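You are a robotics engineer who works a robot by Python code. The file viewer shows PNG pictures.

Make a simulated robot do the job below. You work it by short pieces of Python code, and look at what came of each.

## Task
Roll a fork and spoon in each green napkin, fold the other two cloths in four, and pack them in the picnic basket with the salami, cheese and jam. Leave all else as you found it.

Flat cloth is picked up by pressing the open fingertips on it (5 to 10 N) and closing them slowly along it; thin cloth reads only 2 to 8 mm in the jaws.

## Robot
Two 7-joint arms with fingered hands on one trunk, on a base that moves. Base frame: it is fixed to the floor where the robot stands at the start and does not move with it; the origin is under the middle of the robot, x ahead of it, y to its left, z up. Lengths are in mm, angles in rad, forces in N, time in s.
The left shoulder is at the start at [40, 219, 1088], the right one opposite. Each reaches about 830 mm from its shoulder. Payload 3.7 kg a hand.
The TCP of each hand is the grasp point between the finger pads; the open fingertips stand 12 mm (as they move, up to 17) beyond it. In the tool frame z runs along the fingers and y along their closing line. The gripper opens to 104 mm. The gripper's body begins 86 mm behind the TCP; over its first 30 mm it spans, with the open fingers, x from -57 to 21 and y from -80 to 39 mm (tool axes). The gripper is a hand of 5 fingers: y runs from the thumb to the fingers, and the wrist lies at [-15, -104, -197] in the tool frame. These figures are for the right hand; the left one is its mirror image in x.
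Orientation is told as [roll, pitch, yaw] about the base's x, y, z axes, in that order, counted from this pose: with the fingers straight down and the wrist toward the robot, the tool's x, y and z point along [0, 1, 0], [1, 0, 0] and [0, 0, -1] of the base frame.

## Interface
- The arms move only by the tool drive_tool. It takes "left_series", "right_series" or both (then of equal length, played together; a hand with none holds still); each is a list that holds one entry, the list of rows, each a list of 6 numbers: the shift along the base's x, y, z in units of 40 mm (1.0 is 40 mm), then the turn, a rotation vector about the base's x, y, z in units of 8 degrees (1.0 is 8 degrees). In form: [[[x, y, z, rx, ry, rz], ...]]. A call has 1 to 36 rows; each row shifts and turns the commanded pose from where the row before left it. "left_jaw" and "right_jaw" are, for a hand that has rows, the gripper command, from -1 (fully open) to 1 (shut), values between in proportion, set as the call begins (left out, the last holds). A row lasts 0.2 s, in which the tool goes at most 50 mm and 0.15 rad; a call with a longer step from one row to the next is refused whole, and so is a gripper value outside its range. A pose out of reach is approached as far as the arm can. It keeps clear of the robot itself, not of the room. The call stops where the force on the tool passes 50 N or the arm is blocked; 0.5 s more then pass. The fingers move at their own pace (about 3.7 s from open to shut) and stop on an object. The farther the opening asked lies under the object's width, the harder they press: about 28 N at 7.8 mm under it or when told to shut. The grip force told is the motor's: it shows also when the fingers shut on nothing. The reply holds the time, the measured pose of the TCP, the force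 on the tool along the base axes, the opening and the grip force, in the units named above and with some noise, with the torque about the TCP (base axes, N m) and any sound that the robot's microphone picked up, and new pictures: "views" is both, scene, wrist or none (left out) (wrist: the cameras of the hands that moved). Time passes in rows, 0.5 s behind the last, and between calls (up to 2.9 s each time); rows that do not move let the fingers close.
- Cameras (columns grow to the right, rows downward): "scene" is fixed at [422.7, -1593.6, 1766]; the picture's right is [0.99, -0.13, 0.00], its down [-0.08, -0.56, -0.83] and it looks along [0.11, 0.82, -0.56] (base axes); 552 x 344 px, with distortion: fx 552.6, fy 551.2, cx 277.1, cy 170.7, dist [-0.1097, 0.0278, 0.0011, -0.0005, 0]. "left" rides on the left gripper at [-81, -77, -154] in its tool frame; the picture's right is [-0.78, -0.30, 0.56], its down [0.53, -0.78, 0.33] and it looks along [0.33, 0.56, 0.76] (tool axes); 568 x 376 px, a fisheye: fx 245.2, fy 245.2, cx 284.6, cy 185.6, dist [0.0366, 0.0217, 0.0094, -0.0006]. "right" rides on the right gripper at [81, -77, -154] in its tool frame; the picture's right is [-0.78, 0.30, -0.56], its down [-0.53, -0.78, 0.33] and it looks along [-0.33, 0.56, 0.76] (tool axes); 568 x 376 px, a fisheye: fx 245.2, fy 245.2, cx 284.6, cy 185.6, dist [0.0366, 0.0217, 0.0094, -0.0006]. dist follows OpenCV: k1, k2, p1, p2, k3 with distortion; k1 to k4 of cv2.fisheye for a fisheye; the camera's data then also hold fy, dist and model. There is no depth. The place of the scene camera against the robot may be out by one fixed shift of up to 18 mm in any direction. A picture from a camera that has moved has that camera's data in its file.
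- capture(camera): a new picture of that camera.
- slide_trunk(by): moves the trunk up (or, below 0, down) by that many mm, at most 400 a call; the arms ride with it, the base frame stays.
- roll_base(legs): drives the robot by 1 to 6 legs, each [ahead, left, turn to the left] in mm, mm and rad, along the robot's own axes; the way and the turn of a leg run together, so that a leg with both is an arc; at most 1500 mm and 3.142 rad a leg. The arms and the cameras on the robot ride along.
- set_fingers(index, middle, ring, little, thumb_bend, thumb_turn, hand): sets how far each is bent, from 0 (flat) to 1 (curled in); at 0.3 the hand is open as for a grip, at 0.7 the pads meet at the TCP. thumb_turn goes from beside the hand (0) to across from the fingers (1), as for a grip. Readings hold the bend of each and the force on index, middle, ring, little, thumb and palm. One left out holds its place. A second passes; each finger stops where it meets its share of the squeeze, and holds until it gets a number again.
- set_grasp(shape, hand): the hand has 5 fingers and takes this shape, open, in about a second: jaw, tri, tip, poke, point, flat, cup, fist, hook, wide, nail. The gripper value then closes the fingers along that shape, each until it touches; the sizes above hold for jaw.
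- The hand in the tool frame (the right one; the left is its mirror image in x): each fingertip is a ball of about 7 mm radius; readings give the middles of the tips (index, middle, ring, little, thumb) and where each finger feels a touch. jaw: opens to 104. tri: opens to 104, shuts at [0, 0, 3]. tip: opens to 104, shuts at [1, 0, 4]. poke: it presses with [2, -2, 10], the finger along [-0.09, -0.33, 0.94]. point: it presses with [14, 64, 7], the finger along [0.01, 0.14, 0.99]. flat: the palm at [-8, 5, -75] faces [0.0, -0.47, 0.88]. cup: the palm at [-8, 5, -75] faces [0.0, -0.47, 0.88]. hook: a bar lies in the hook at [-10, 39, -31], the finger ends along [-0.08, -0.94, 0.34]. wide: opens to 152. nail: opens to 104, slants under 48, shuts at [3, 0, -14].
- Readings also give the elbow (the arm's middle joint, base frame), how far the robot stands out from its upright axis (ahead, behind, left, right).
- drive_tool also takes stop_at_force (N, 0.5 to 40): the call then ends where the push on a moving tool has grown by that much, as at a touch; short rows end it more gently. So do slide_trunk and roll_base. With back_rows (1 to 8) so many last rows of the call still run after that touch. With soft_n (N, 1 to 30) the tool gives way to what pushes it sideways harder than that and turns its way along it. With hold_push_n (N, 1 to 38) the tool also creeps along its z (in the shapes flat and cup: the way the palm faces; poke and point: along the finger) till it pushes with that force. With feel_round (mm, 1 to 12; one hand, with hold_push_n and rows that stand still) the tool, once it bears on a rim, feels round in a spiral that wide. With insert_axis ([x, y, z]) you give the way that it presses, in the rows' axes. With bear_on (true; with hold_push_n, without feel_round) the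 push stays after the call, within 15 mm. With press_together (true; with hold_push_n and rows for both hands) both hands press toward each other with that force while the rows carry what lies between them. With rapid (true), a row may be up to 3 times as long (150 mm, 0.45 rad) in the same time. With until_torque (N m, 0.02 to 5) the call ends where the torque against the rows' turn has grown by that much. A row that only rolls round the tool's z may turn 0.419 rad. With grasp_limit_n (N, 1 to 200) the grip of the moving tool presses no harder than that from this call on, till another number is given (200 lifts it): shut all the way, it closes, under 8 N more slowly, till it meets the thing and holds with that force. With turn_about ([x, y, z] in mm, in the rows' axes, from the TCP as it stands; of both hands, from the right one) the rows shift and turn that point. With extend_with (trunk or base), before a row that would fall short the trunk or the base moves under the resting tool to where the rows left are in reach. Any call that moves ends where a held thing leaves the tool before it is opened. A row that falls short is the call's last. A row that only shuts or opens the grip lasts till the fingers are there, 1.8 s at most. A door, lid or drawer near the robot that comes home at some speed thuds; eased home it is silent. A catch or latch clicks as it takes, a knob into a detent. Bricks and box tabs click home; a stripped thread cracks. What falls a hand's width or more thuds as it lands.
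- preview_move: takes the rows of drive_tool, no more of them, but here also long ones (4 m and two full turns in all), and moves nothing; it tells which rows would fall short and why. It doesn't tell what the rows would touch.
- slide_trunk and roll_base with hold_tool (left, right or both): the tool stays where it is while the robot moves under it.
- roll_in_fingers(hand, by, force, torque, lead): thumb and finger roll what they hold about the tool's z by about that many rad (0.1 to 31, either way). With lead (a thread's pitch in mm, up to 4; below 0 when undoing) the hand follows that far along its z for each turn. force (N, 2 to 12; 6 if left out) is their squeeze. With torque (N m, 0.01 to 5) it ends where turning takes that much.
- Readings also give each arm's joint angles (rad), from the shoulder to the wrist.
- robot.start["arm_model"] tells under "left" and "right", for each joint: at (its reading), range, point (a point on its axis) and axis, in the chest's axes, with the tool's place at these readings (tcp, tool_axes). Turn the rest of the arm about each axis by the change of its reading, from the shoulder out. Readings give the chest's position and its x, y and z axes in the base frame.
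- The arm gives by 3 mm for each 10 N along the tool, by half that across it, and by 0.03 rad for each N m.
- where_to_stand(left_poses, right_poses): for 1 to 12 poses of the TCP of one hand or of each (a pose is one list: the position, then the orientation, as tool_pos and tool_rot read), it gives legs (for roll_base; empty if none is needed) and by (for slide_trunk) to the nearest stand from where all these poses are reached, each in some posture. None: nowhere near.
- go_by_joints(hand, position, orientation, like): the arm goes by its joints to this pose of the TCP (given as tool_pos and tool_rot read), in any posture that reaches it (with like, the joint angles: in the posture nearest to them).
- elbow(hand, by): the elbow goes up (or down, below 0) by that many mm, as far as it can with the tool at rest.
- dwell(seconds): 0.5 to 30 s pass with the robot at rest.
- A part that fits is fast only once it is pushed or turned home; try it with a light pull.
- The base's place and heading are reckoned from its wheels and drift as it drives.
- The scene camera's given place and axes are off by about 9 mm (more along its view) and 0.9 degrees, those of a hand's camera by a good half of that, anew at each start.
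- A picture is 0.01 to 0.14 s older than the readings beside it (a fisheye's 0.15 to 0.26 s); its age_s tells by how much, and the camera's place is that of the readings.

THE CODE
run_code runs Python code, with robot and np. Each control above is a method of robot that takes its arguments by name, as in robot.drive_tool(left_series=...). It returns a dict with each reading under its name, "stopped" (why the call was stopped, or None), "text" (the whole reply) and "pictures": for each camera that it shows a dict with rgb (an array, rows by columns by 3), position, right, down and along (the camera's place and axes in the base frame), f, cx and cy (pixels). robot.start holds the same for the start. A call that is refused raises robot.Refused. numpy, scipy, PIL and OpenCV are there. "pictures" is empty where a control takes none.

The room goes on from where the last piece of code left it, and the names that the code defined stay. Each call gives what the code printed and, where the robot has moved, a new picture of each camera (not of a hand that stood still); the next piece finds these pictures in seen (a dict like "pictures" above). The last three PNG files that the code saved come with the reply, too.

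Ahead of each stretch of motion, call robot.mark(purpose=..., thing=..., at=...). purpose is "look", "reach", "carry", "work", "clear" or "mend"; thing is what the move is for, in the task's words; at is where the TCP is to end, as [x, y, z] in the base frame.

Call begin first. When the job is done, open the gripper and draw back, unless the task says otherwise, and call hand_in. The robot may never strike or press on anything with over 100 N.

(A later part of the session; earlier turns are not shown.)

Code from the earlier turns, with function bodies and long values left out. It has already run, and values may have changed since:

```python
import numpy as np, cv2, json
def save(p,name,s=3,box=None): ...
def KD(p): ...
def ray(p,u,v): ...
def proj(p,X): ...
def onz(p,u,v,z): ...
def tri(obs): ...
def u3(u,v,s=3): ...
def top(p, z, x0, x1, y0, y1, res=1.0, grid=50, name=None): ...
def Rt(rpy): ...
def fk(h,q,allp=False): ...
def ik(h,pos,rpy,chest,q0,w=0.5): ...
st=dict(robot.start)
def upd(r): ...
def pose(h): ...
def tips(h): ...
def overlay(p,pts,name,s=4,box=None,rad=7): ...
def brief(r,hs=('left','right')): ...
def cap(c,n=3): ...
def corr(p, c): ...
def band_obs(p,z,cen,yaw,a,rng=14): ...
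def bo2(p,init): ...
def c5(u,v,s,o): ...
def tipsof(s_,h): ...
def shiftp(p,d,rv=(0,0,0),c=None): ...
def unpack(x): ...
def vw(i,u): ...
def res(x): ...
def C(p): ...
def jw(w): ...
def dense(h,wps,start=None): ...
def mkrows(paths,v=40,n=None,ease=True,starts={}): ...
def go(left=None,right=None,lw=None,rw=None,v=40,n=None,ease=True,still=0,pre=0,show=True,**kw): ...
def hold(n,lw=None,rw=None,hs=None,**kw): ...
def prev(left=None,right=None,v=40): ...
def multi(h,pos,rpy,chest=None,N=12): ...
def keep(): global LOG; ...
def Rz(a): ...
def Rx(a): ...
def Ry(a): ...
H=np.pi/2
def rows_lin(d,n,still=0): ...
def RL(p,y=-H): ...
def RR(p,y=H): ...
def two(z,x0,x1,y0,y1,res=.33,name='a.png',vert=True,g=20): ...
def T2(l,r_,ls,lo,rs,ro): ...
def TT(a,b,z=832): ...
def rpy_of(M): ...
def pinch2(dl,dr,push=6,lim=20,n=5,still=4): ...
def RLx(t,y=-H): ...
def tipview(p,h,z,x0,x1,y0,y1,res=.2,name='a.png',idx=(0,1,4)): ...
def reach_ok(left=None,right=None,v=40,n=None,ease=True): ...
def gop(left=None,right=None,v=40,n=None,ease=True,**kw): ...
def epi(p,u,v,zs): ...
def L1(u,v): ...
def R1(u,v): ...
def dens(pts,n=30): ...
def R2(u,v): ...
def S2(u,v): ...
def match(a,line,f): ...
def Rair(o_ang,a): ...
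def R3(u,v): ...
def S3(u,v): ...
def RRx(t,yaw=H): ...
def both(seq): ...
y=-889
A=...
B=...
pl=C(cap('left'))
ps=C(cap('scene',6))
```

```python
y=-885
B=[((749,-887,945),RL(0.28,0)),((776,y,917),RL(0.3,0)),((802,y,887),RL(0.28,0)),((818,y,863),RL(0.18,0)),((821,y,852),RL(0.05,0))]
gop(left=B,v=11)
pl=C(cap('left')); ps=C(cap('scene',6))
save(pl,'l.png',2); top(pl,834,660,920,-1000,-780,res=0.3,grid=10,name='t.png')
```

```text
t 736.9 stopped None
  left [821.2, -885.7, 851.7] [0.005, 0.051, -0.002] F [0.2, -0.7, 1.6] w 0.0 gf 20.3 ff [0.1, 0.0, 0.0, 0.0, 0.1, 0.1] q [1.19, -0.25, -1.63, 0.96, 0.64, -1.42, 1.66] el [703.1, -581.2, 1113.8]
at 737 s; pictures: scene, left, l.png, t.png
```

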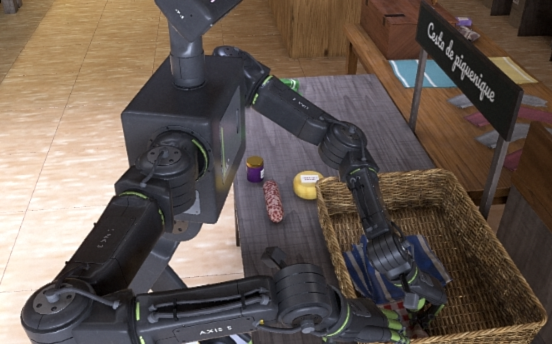

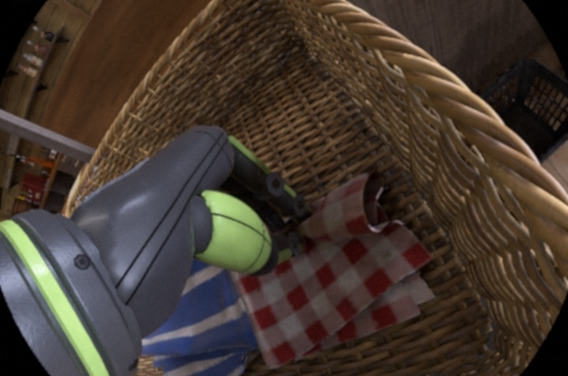

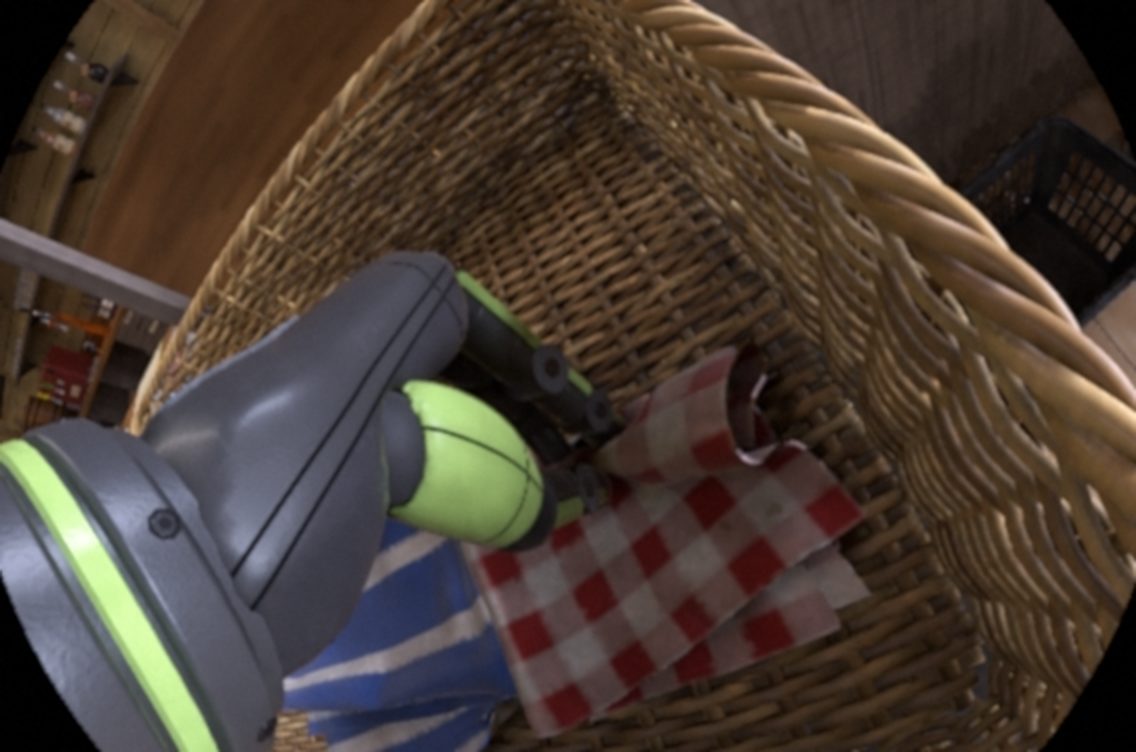

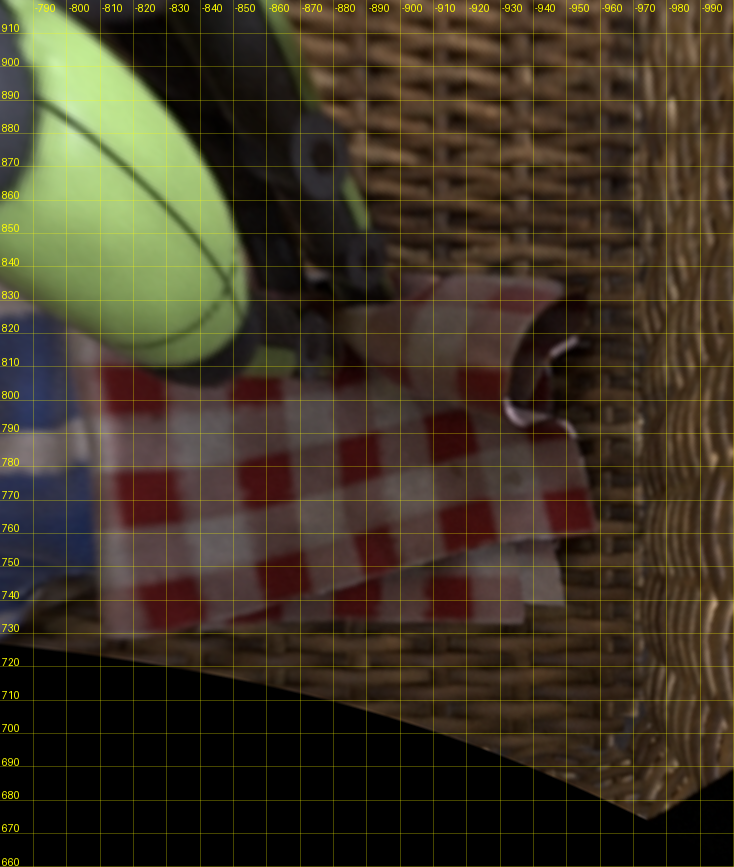

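```python
print(st['left_moment'])
robot.mark(purpose="clear",thing="checked cloth (spread the pinch, let go)",at=[821,-886,848])
hold(4,hs=['left'],hold_push_n=4)
hold(9,lw=42,hs=['left'],hold_push_n=4)
pl=C(cap('left'))
save(pl,'l.png',2); top(pl,838,660,920,-1000,-780,res=0.3,grid=10,name='t.png')
```

```text
[0.07, 0.04, 0.01]
t 738.2 stopped None
  left [820.7, -885.8, 849.7] [0.005, 0.052, -0.002] F [-0.1, -0.6, 1.2] w 0.0 gf 19.3 ff [0.1, 0.1, 0.1, 0.0, 0.0, 0.1] q [1.19, -0.25, -1.64, 0.96, 0.64, -1.41, 1.66] el [703.1, -581.0, 1112.9]
t 741.0 stopped None
  left [820.8, -885.5, 843.1] [0.004, 0.045, -0.002] F [0.8, 0.5, 5.0] w 42.2 gf 0.1 ff [0.0, 0.1, 0.1, 0.0, 0.0, 0.1] q [1.18, -0.26, -1.64, 0.94, 0.63, -1.4, 1.66] el [699.9, -581.9, 1109.1]
at 741 s; pictures: scene, left, l.png, t.png
```

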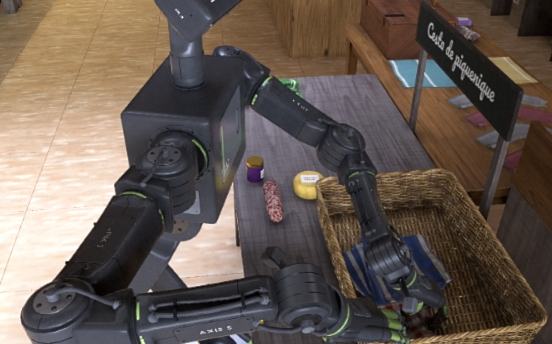

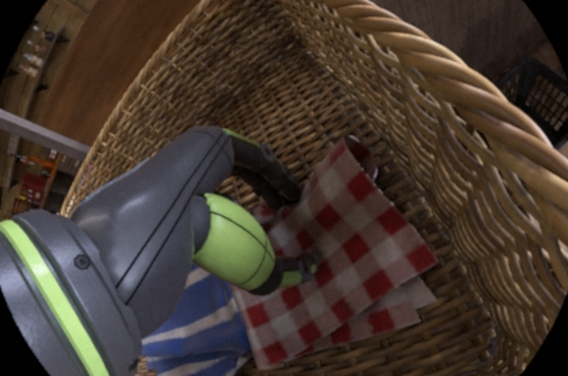

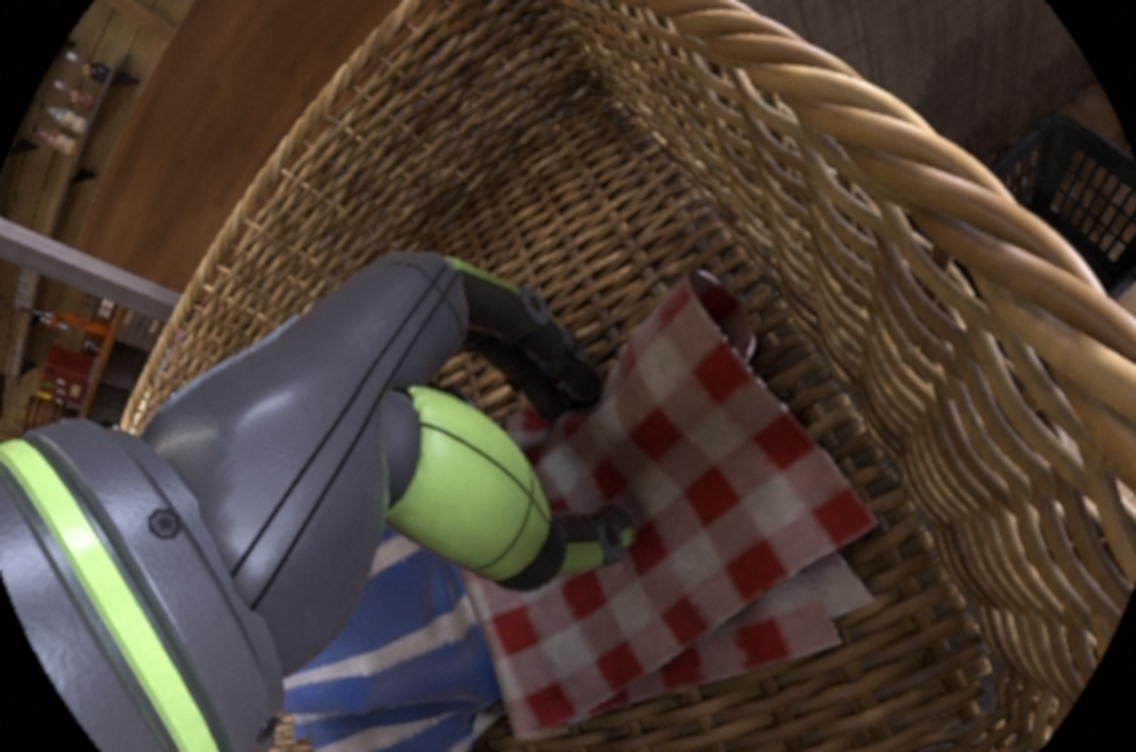

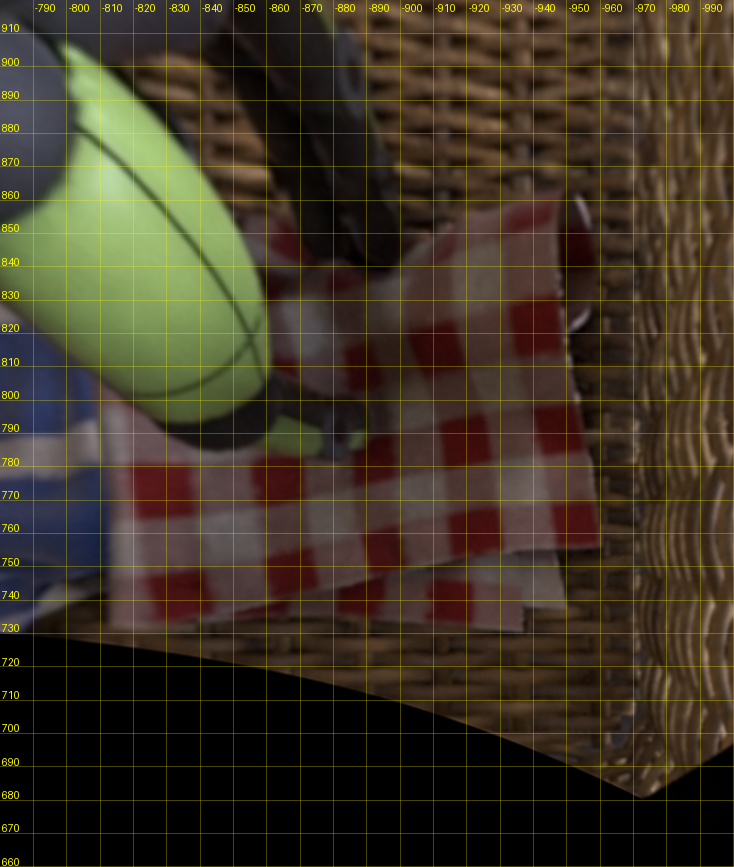

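```python
gop(left=[((826,-884,885),RL(0.05,0)),((835,-830,975),RL(0.05,-0.2))],v=18)
pl=C(cap('left')); pr=C(cap('right'))
save(pl,'l.png',2); top(pl,838,660,920,-1000,-780,res=0.3,grid=10,name='t.png')
```

```text
t 743.6 stopped None
  left [834.1, -829.8, 973.1] [-0.007, 0.059, -0.201] F [-0.1, -0.2, 0.0] w 42.6 gf 0.1 ff [0.0, 0.1, 0.0, 0.0, 0.0, 0.0] q [1.37, 0.06, -1.48, 1.46, 0.78, -1.57, 1.48] el [762.0, -498.9, 1166.0]
at 744 s; pictures: scene, left, l.png, t.png
```

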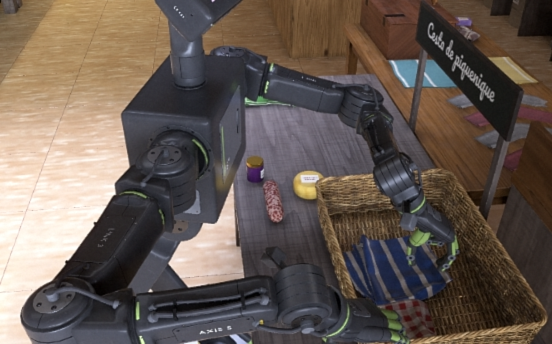

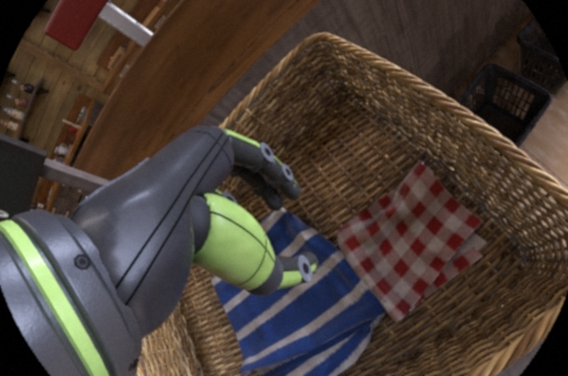

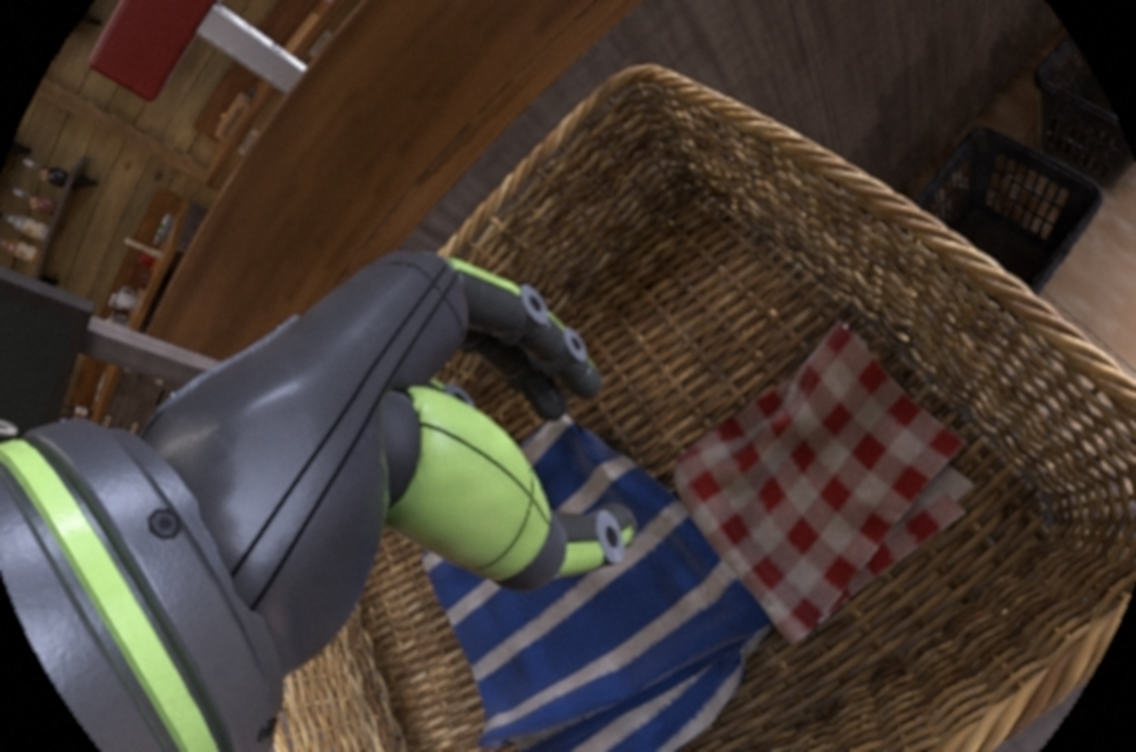

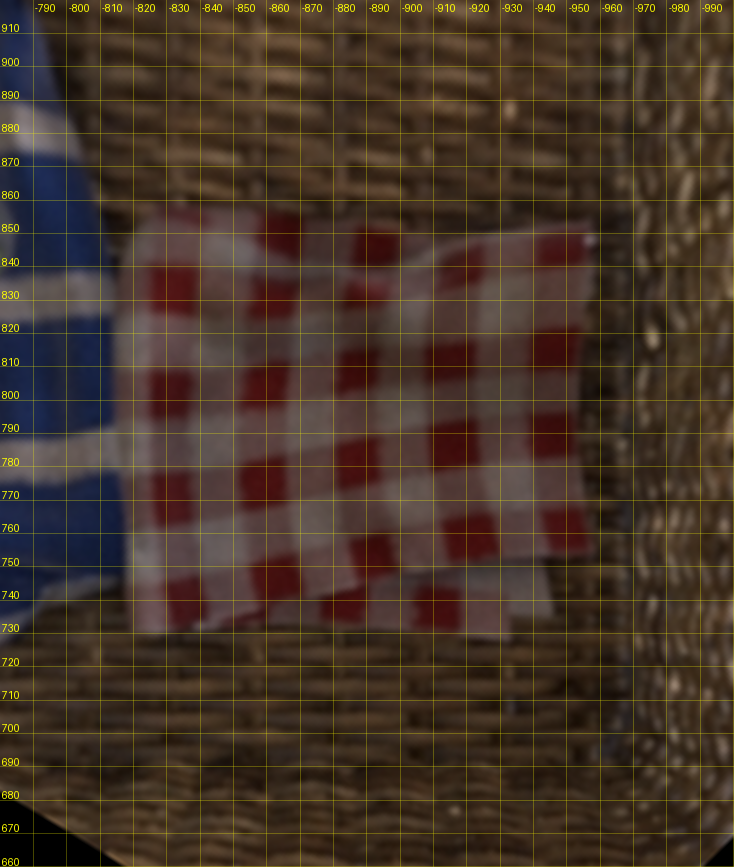

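```python
qL=[1.37, 1.47, -1.82, 1.89, 0.76, -0.77, 1.15]; qR=[1.44, 0.3, -1.6, 1.7, 1.0, -1.08, 0.7]
for ch in [(290,-600,1225),(280,-580,1225),(270,-560,1225)]:
    print(ch)
    for nm,h,p,rp,q0 in [('sal pick','left',(566,-408,843),(0,0.15,0),[1.66,1.3,-2.14,2.45,0.51,-1.09,1.48]),('sal pick up','left',(600,-408,900),(0,0.15,0),[1.66,1.3,-2.14,2.45,0.51,-1.09,1.48]),('sal place','left',(975,-690,853),(0,-0.4,0),[1.19,0,-1.63,0.96,0.64,-1.42,1.66]),
        ('jam pick','left',(530,-272,860),(0,0,-H),[1.35,1.3,-1.96,2.2,1.45,-0.49,-0.36]),('jam place','left',(725,-555,869),(0,0,-H),[1.35,0.85,-1.96,1.93,1.45,-0.49,-0.36]),
        ('ch pick','right',(680,-358,848),(0,0,0.5),qR),('ch up','right',(690,-370,1000),(0,0,0.5),qR),('ch place','right',(932,-888,857),(0,0,0),qR)]:
        q,e,el=ik(h,p,rp,ch,q0); print('  ',nm,np.round(q,2).tolist(),round(e,1),np.round(el))
```

```text
(290, -600, 1225)
   sal pick [1.36, 0.97, -2.23, 2.46, 0.29, -1.29, 1.85] 3.4 [ 513. -127. 1173.]
   sal pick up [1.66, 0.97, -2.23, 2.46, 0.62, -1.22, 1.75] 9.9 [ 520. -127. 1230.]
   sal place [1.18, -0.31, -1.84, 0.44, 0.32, -0.73, 1.59] 0.0 [ 600. -495. 1108.]
   jam pick [1.37, 1.64, -2.01, 2.07, 2.03, -0.83, -1.55] 0.0 [ 323.  -62. 1218.]
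   jam place [1.34, 0.61, -1.76, 1.63, 1.79, -0.73, -0.75] 0.0 [ 591. -215. 1159.]
   ch pick [1.13, -0.28, -1.73, 1.29, 0.54, -1.2, 1.3] 0.0 [ 597. -711. 1095.]
   ch up [1.46, -0.23, -1.56, 1.49, 0.85, -1.39, 1.27] 0.0 [ 630. -726. 1192.]
   ch place [1.24, 0.71, -1.57, 1.14, 1.01, -0.72, 0.7] 0.0 [  569. -1009.  1143.]
(280, -580, 1225)
   sal pick [1.3, 0.91, -2.14, 2.44, 0.33, -1.35, 1.85] 0.0 [ 516. -121. 1160.]
   sal pick up [1.55, 0.92, -2.1, 2.46, 0.61, -1.31, 1.77] 1.4 [ 523. -118. 1212.]
   sal place [1.12, -0.35, -1.57, 0.35, 0.1, -0.67, 1.5] 12.8 [ 580. -488. 1099.]
   jam pick [1.34, 1.58, -1.98, 2.09, 2.0, -0.79, -1.46] 0.0 [ 331.  -43. 1214.]
   jam place [1.33, 0.54, -1.75, 1.57, 1.79, -0.74, -0.74] 0.0 [ 591. -214. 1156.]
   ch pick [1.13, -0.22, -1.72, 1.35, 0.54, -1.2, 1.29] 0.0 [ 593. -711. 1093.]
   ch up [1.46, -0.17, -1.56, 1.54, 0.85, -1.38, 1.26] 0.0 [ 626. -726. 1191.]
   ch place [1.24, 0.7, -1.55, 1.05, 1.09, -0.69, 0.58] 0.0 [ 560. -986. 1142.]
(270, -560, 1225)
   sal pick [1.3, 0.82, -2.1, 2.41, 0.38, -1.38, 1.87] 0.0 [ 526. -120. 1155.]
   sal pick up [1.52, 0.84, -2.04, 2.43, 0.64, -1.35, 1.79] 0.0 [ 532. -115. 1205.]
   sal place [1.12, -0.35, -1.57, 0.36, 0.09, -0.65, 1.52] 29.3 [ 570. -468. 1099.]
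   jam pick [1.32, 1.52, -1.95, 2.1, 1.95, -0.76, -1.37] 0.0 [ 339.  -24. 1210.]
   jam place [1.33, 0.47, -1.74, 1.5, 1.8, -0.75, -0.73] 0.0 [ 590. -213. 1153.]
   ch pick [1.13, -0.15, -1.71, 1.4, 0.53, -1.19, 1.27] 0.0 [ 588. -711. 1092.]
   ch up [1.46, -0.1, -1.55, 1.59, 0.85, -1.37, 1.24] 0.0 [ 620. -726. 1191.]
   ch place [1.23, 0.68, -1.52, 0.95, 1.18, -0.67, 0.44] 0.0 [ 553. -961. 1140.]
at 744 s; pictures: none, as the robot has not moved
```

```python
robot.mark(purpose="reach",thing="salami",at=[566,-408,843])
bx,by,bh=st['robot x, y, heading']
dx,dy=275-bx,-585-by
# arc legs run together: use the mean heading for the chord
hm=bh/2
leg=[dx*np.cos(hm)+dy*np.sin(hm), -dx*np.sin(hm)+dy*np.cos(hm), -bh]
print(leg)
r=robot.roll_base(legs=[leg]); upd(r); brief(r); print(st['robot x, y, heading'],st['chest position'])
Lp=[((680,-560,1010),RL(0.15,0.05)),((600,-425,985),RL(0.2,0)),((578,-408,925),RL(0.2,0))]
print(reach_ok(Lp,None,30))
```

```text
[np.float64(-88.20165519529344), np.float64(-0.7197366258341269), 0.303]
t 745.6 stopped None
  left [793.3, -663.5, 973.1] [-0.013, 0.054, 0.108] F [-0.1, -0.6, 0.2] w 42.6 gf 0.0 ff [0.0, 0.0, 0.1, 0.0, 0.1, 0.1] q [1.37, 0.06, -1.48, 1.46, 0.77, -1.56, 1.49] el [623.9, -369.0, 1165.1]
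  right [649.3, -983.2, 1069.4] [-0.004, -0.002, 0.707] F [-0.3, 0.5, 0.0] w 130.0 gf 0.1 ff [0.0, 0.0, 0.0, 0.0, 0.0, 0.0] q [1.52, 1.71, -1.38, 1.99, 1.9, -1.1, -0.46] el [292.9, -1124.9, 1231.9]
[272.0, -587.6, 0.01] [275.1, -592.1, 1226.3]
left hand would fall short: row 13 (row 13: joint 4 at its end (1 is at the shoulder); short by 24.0 mm and 0.0 rad; the last pose is in reach with the trunk moved by -200.0 mm; with extend_with the robot looks for a place from which the rows are in reach)
left fingertips at the last pose, as now bent (base frame): [[605.0, -417.0, 915.0], [605.0, -399.0, 915.0], [582.0, -383.0, 980.0], [583.0, -372.0, 987.0], [549.0, -408.0, 927.0]]
False
at 746 s; pictures: scene, right, left
```

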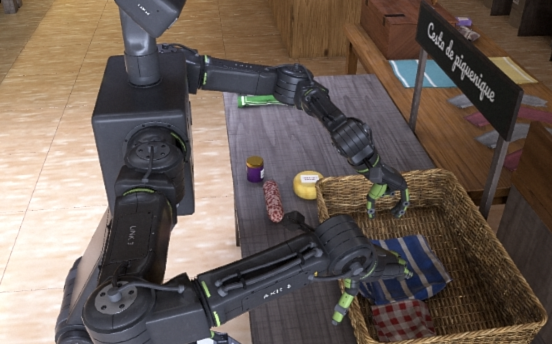

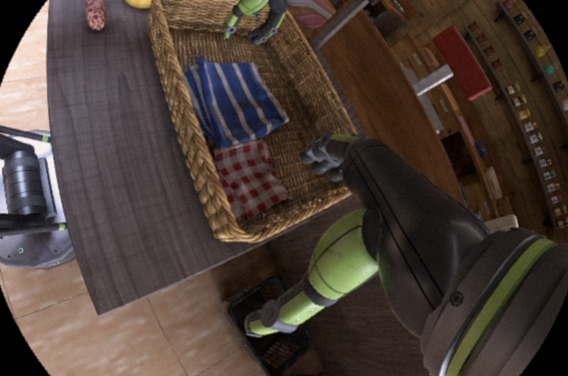

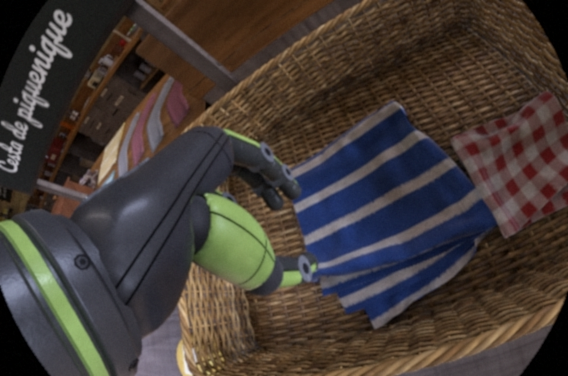

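```python
robot.mark(purpose="reach",thing="cheese",at=[680,-358,848])
Lp=[((780,-440,1015),RL(0.05,-0.3)),((690,-200,1000),RL(0,-1.0)),((610,-110,950),RL(0,-1.4))]
Rp=[((690,-760,1050),RR(0,0.6)),((690,-500,1010),RR(0,0.55)),((680,-360,940),RR(0,0.5))]
print(reach_ok(Lp,Rp,35))
gop(left=Lp,right=Rp,v=32,lw=72,rw=130*104/152)
pl=C(cap('left')); pr=C(cap('right')); ps=C(cap('scene',6))
save(pr,'r.png',2); top(pr,868,590,780,-460,-260,res=0.25,grid=10,name='t.png'); save(pl,'l.png',2)
print(np.round((np.array(tips('right'))-pose('right')[0])@pose('right')[1],0))
```

```text
True
t 751.3 stopped None
  left [610.6, -109.6, 948.9] [-0.007, -0.003, -1.395] F [0.2, -0.3, 0.1] w 71.0 gf 0.0 ff [0.0, 0.0, 0.0, 0.0, 0.0, 0.0] q [1.08, 1.58, -1.34, 1.5, 2.26, -1.32, -1.66] el [326.0, -52.1, 1223.0]
  right [679.4, -358.7, 940.6] [-0.003, 0.004, 0.499] F [-0.3, 0.3, 0.0] w 130.0 gf 0.1 ff [0.1, 0.0, 0.1, 0.0, 0.1, 0.0] q [1.3, -0.22, -1.6, 1.46, 0.7, -1.35, 1.26] el [608.0, -718.0, 1144.8]
[[  5.  71.  -5.]
 [-11.  72.  -4.]
 [-28.  73.  -8.]
 [-43.  70. -28.]
 [  0. -73.  -6.]]
at 751 s; pictures: scene, right, left, r.png, t.png, l.png
```

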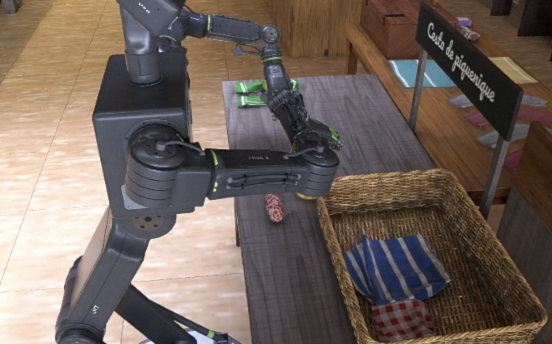

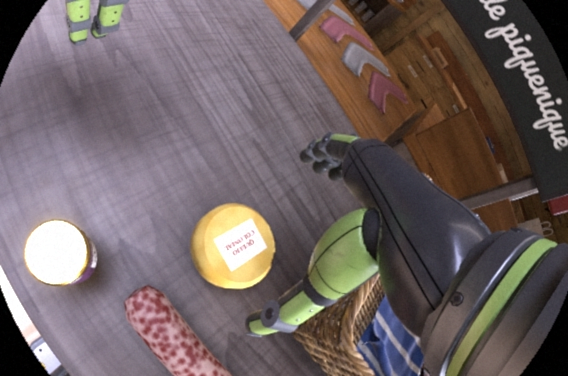

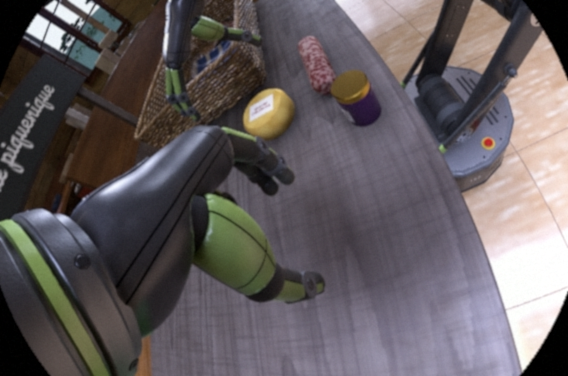

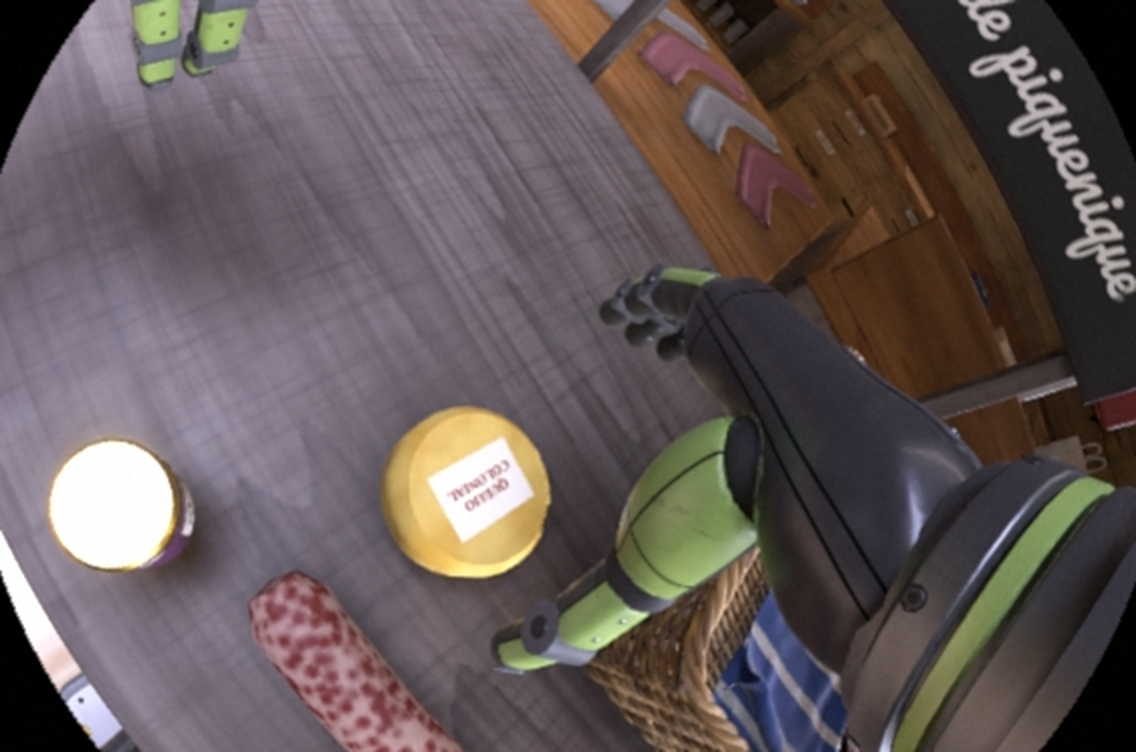

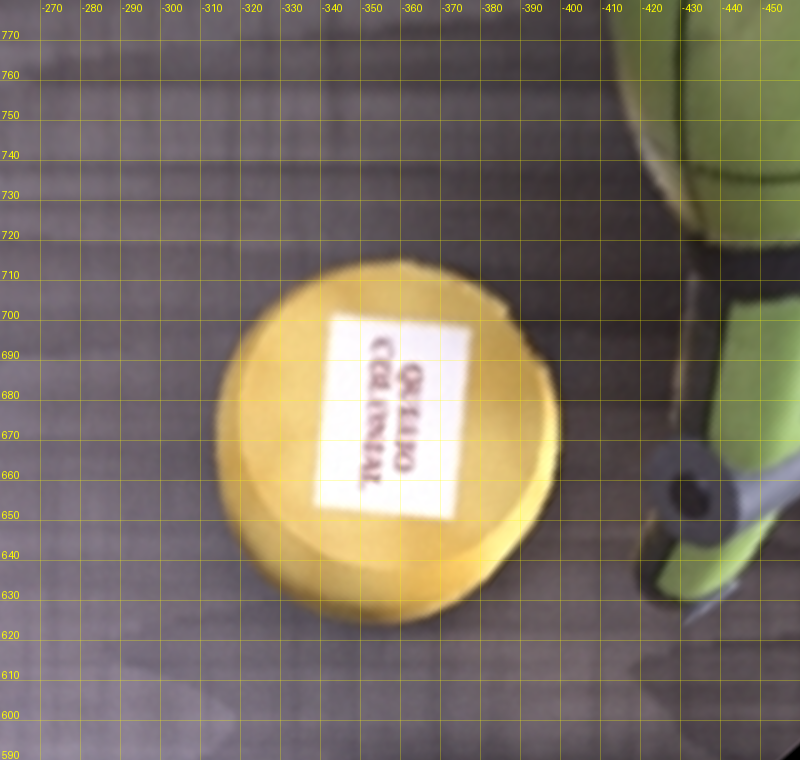

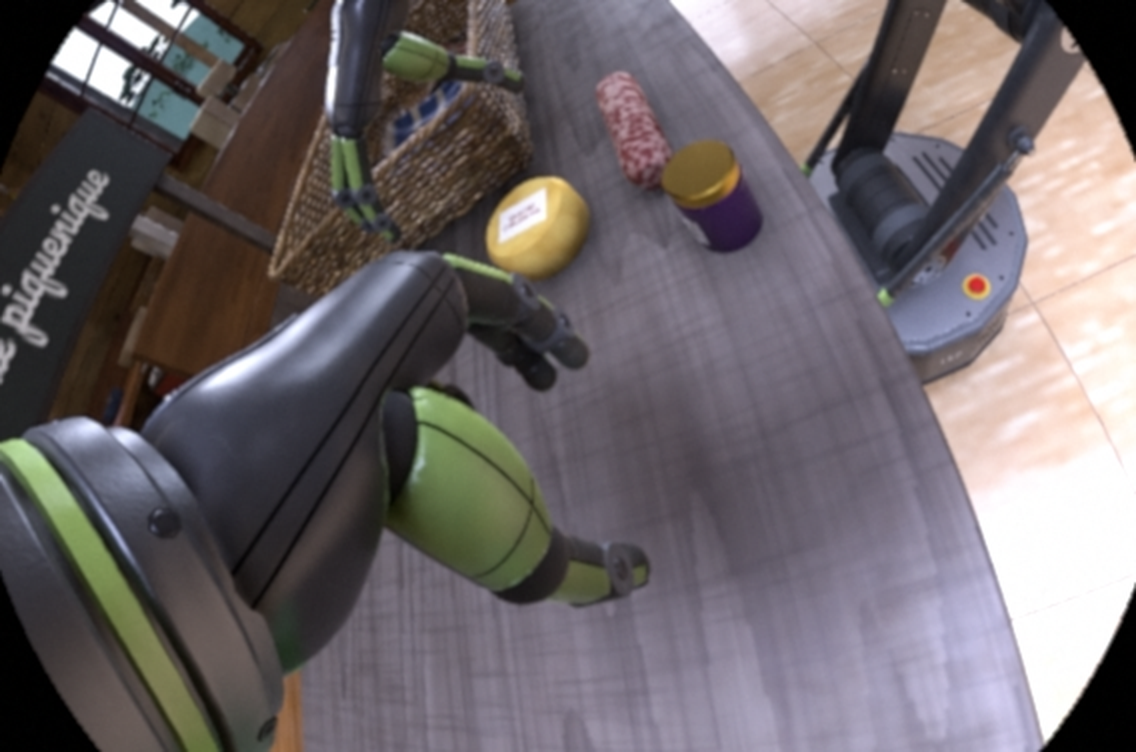

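```python
print('label centre',tri([(pr,482/2,489/2),(pl,523/2,215/2)]))
print('lid',tri([(pr,111/2,504/2),(pl,700/2,170/2)]))
print('sal end',tri([(pr,282/2,598/2),(pl,652/2,176/2)]))
top(pr,843,480,740,-480,-220,res=0.3,grid=10,name='t.png'); top(pl,843,480,740,-520,-220,res=0.35,grid=20,name='t2.png')
```

```text
label centre (array([ 680.1, -359.8,  860.2]), [1.4, 1.4])
lid (array([ 535.1, -279.1,  881.4]), [2.3, 2.3])
sal end (array([ 571.3, -347.6,  836.8]), [3.1, 3.1])
at 751 s; pictures: t.png, t2.png
```

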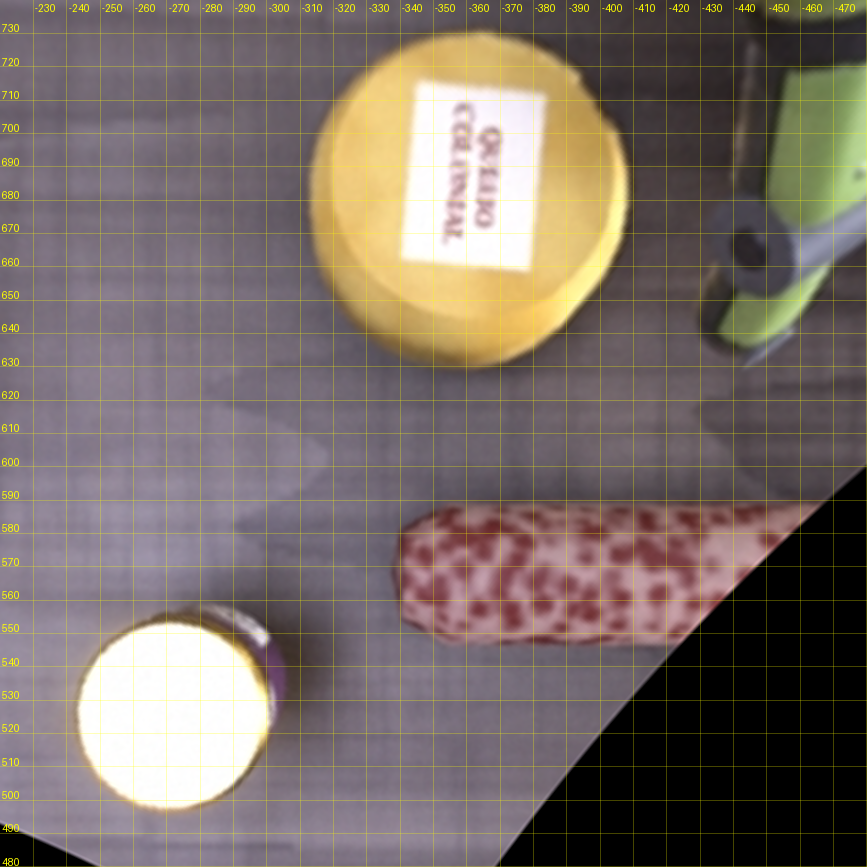

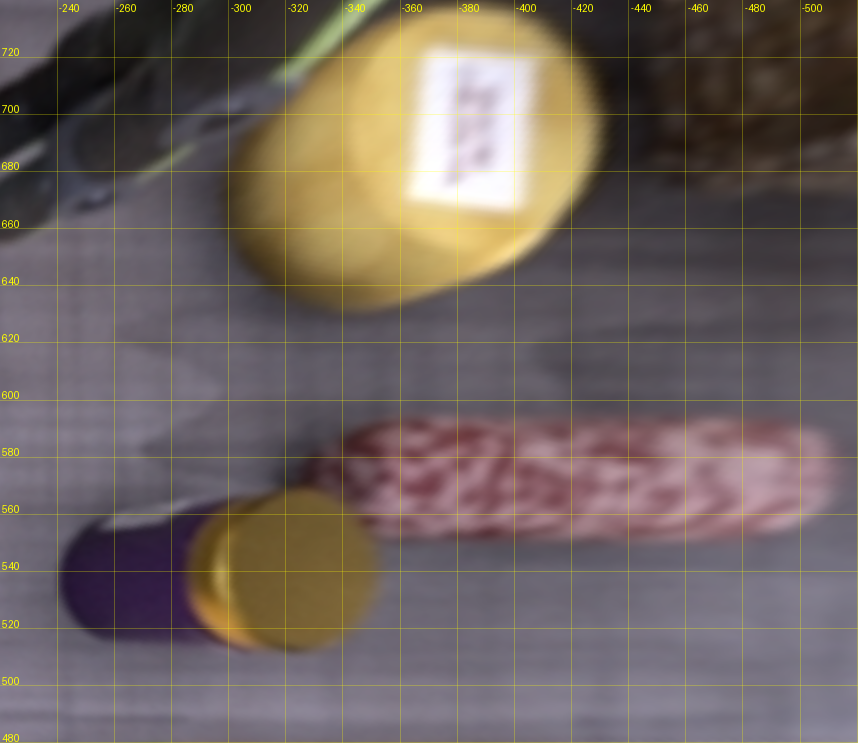

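```python
gop(right=[((677.5,-357.5,885),RR(0,0.5)),((677.5,-357.5,842),RR(0,0.5))],v=14,rw=118*104/152)
hold(6,rw=60*104/152,hs=['right'],grasp_limit_n=8)
hold(3,hs=['right'])
pr=C(cap('right')); save(pr,'r.png',2)
print(np.round((np.array(tips('right'))-pose('right')[0])@pose('right')[1],0))
```

```text
t 753.8 stopped None
  right [678.1, -358.3, 842.0] [0.002, 0.0, 0.498] F [-0.3, 0.2, 0.0] w 117.8 gf 0.1 ff [0.1, 0.0, 0.0, 0.0, 0.0, 0.1] q [1.04, -0.22, -1.63, 1.31, 0.45, -1.22, 1.21] el [575.9, -715.9, 1071.1]
t 755.9 stopped None
  right [678.0, -358.0, 841.9] [0.002, 0.002, 0.498] F [0.3, 0.7, 0.6] w 87.6 gf 7.8 ff [4.4, 2.4, 1.1, 0.1, 7.3, 0.1] q [1.04, -0.22, -1.63, 1.31, 0.45, -1.22, 1.21] el [575.9, -715.9, 1071.1]
t 756.6 stopped None
  right [678.0, -358.1, 841.9] [0.002, 0.002, 0.498] F [0.3, 0.7, 0.9] w 87.6 gf 8.5 ff [4.4, 2.4, 1.0, 0.1, 7.4, 0.0] q [1.04, -0.22, -1.63, 1.31, 0.45, -1.22, 1.21] el [575.9, -715.9, 1071.1]
[[  5.  49.   5.]
 [-11.  49.   4.]
 [-28.  43.   0.]
 [-43.  44. -12.]
 [ -0. -53.   2.]]
at 757 s; pictures: scene, right, r.png
```

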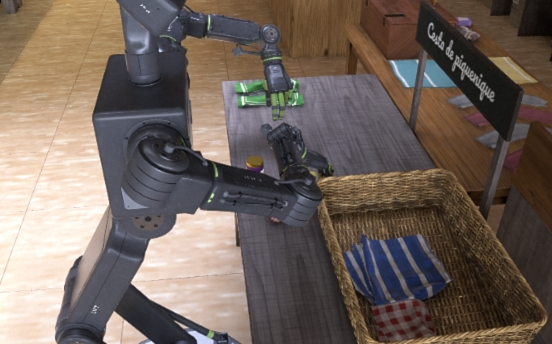

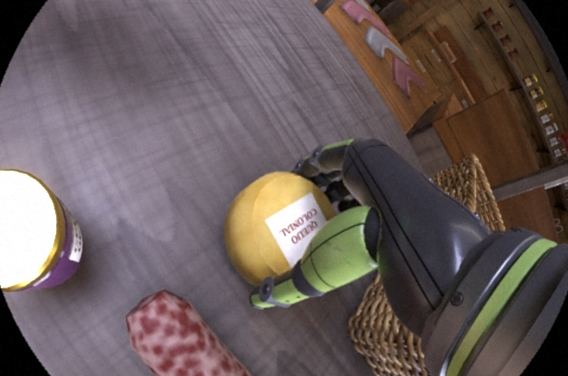

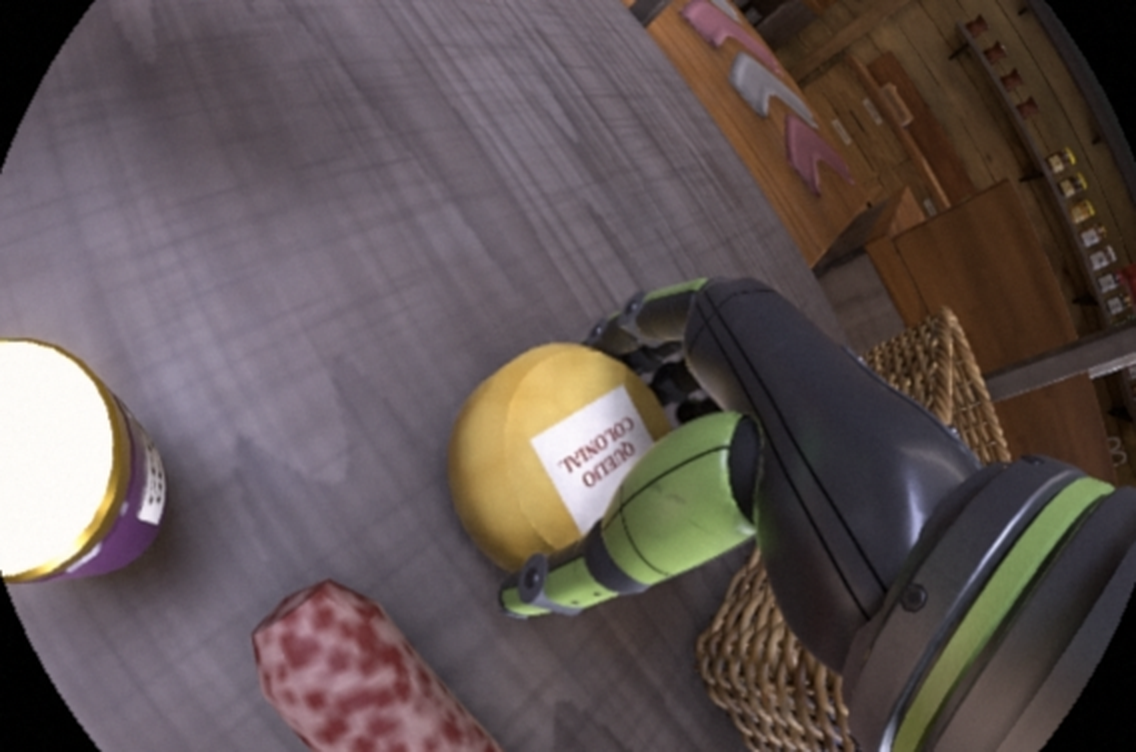

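```python
robot.mark(purpose="carry",thing="cheese to the basket",at=[932,-888,852])
gop(right=[((678,-358,885),RR(0,0.5))],v=8,still=2)
pr=C(cap('right')); save(pr,'r.png',2); print(st['right_moment'],st.get('right_mean force'))
```

```text
t 758.7 stopped None
  right [677.6, -358.4, 884.9] [0.002, 0.0, 0.498] F [-0.2, 0.5, -2.9] w 87.8 gf 8.5 ff [5.0, 2.3, 0.8, 0.1, 7.8, 0.1] q [1.09, -0.22, -1.57, 1.4, 0.5, -1.32, 1.19] el [586.0, -718.9, 1087.0]
[-0.04, -0.05, -0.04] [-0.22, 0.43, -2.9]
at 759 s; pictures: scene, right, r.png
```

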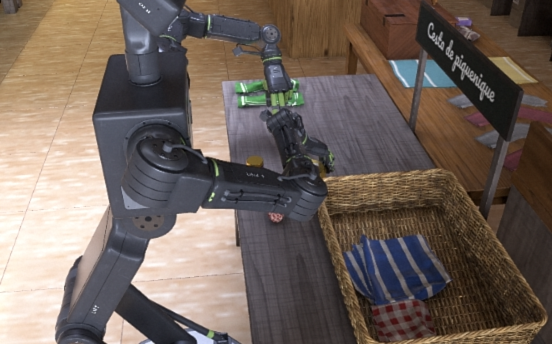

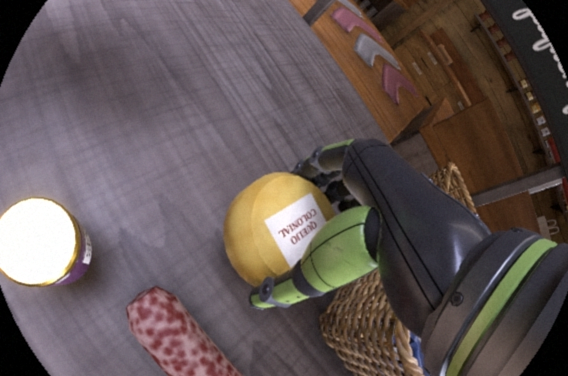

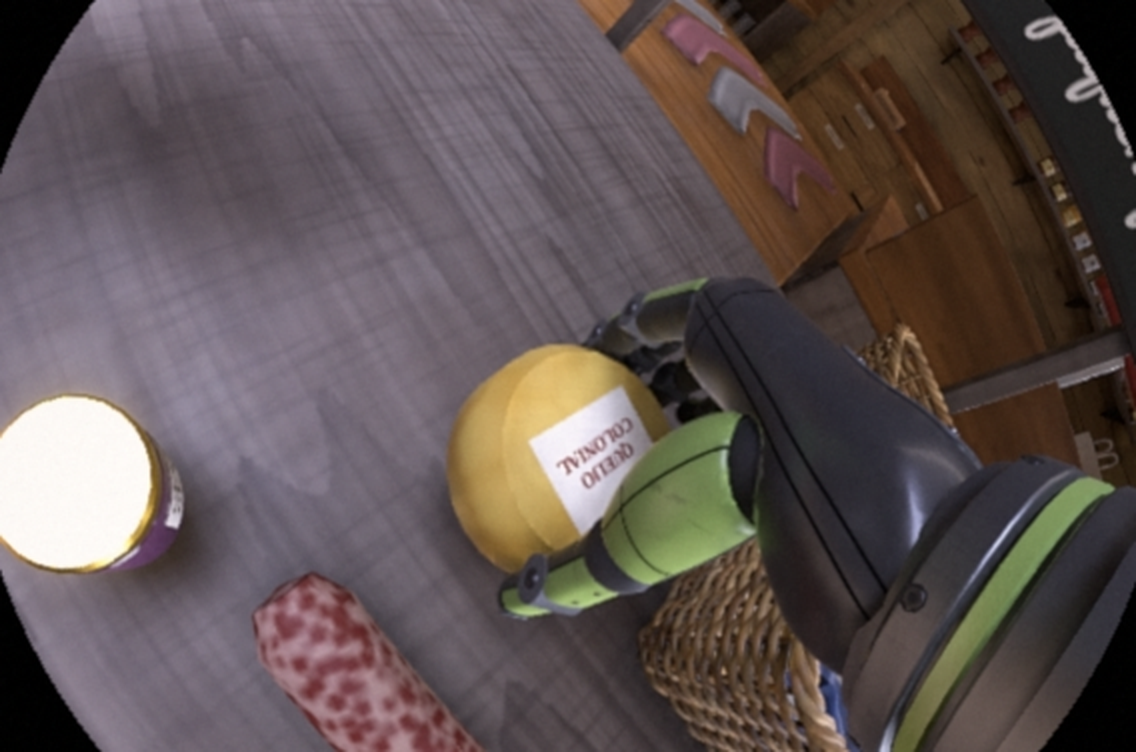

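```python
gop(right=[((682,-362,965),RR(0,0.5)),((715,-440,1000),RR(0,0.45)),((800,-620,1000),RR(0,0.3))],v=24)
gop(right=[((890,-820,990),RR(0,0.1)),((930,-888,950),RR(0,0)),((930,-888,905),RR(0,0))],left=[((560,-220,945),RL(0,-1.6)),((535,-279,915),RL(0,-1.7))],v=22)
pl=C(cap('left')); pr=C(cap('right')); ps=C(cap('scene',6))
save(pr,'r.png',2); top(pr,832,780,1060,-1000,-720,res=0.35,grid=10,name='t.png'); top(pl,880,480,600,-340,-220,res=0.2,grid=10,name='t2.png')
```

```text
t 762.7 stopped None
  right [800.7, -620.4, 999.4] [-0.006, -0.003, 0.304] F [-0.3, 0.2, -2.7] w 88.2 gf 8.4 ff [4.6, 2.2, 1.4, 0.0, 7.6, 0.1] q [1.35, 0.5, -1.39, 1.79, 0.85, -1.32, 1.0] el [598.3, -940.0, 1167.0]
t 767.1 stopped None
  left [534.8, -280.0, 916.2] [0.009, -0.002, -1.703] F [0.3, -0.3, 0.1] w 71.0 gf 0.1 ff [0.0, 0.0, 0.0, 0.0, 0.1, 0.0] q [0.96, 1.61, -1.39, 2.13, 2.05, -1.02, -1.48] el [318.0, -52.1, 1225.1]
  right [929.4, -887.9, 904.8] [0.002, -0.005, 0.002] F [-0.1, 0.3, -3.0] w 89.6 gf 7.5 ff [4.9, 2.7, 1.1, 0.0, 8.3, 0.0] q [1.2, 0.74, -1.33, 1.17, 1.0, -0.87, 0.56] el [548.9, -1005.2, 1141.9]
at 767 s; pictures: scene, right, left, r.png, t.png, t2.png
```

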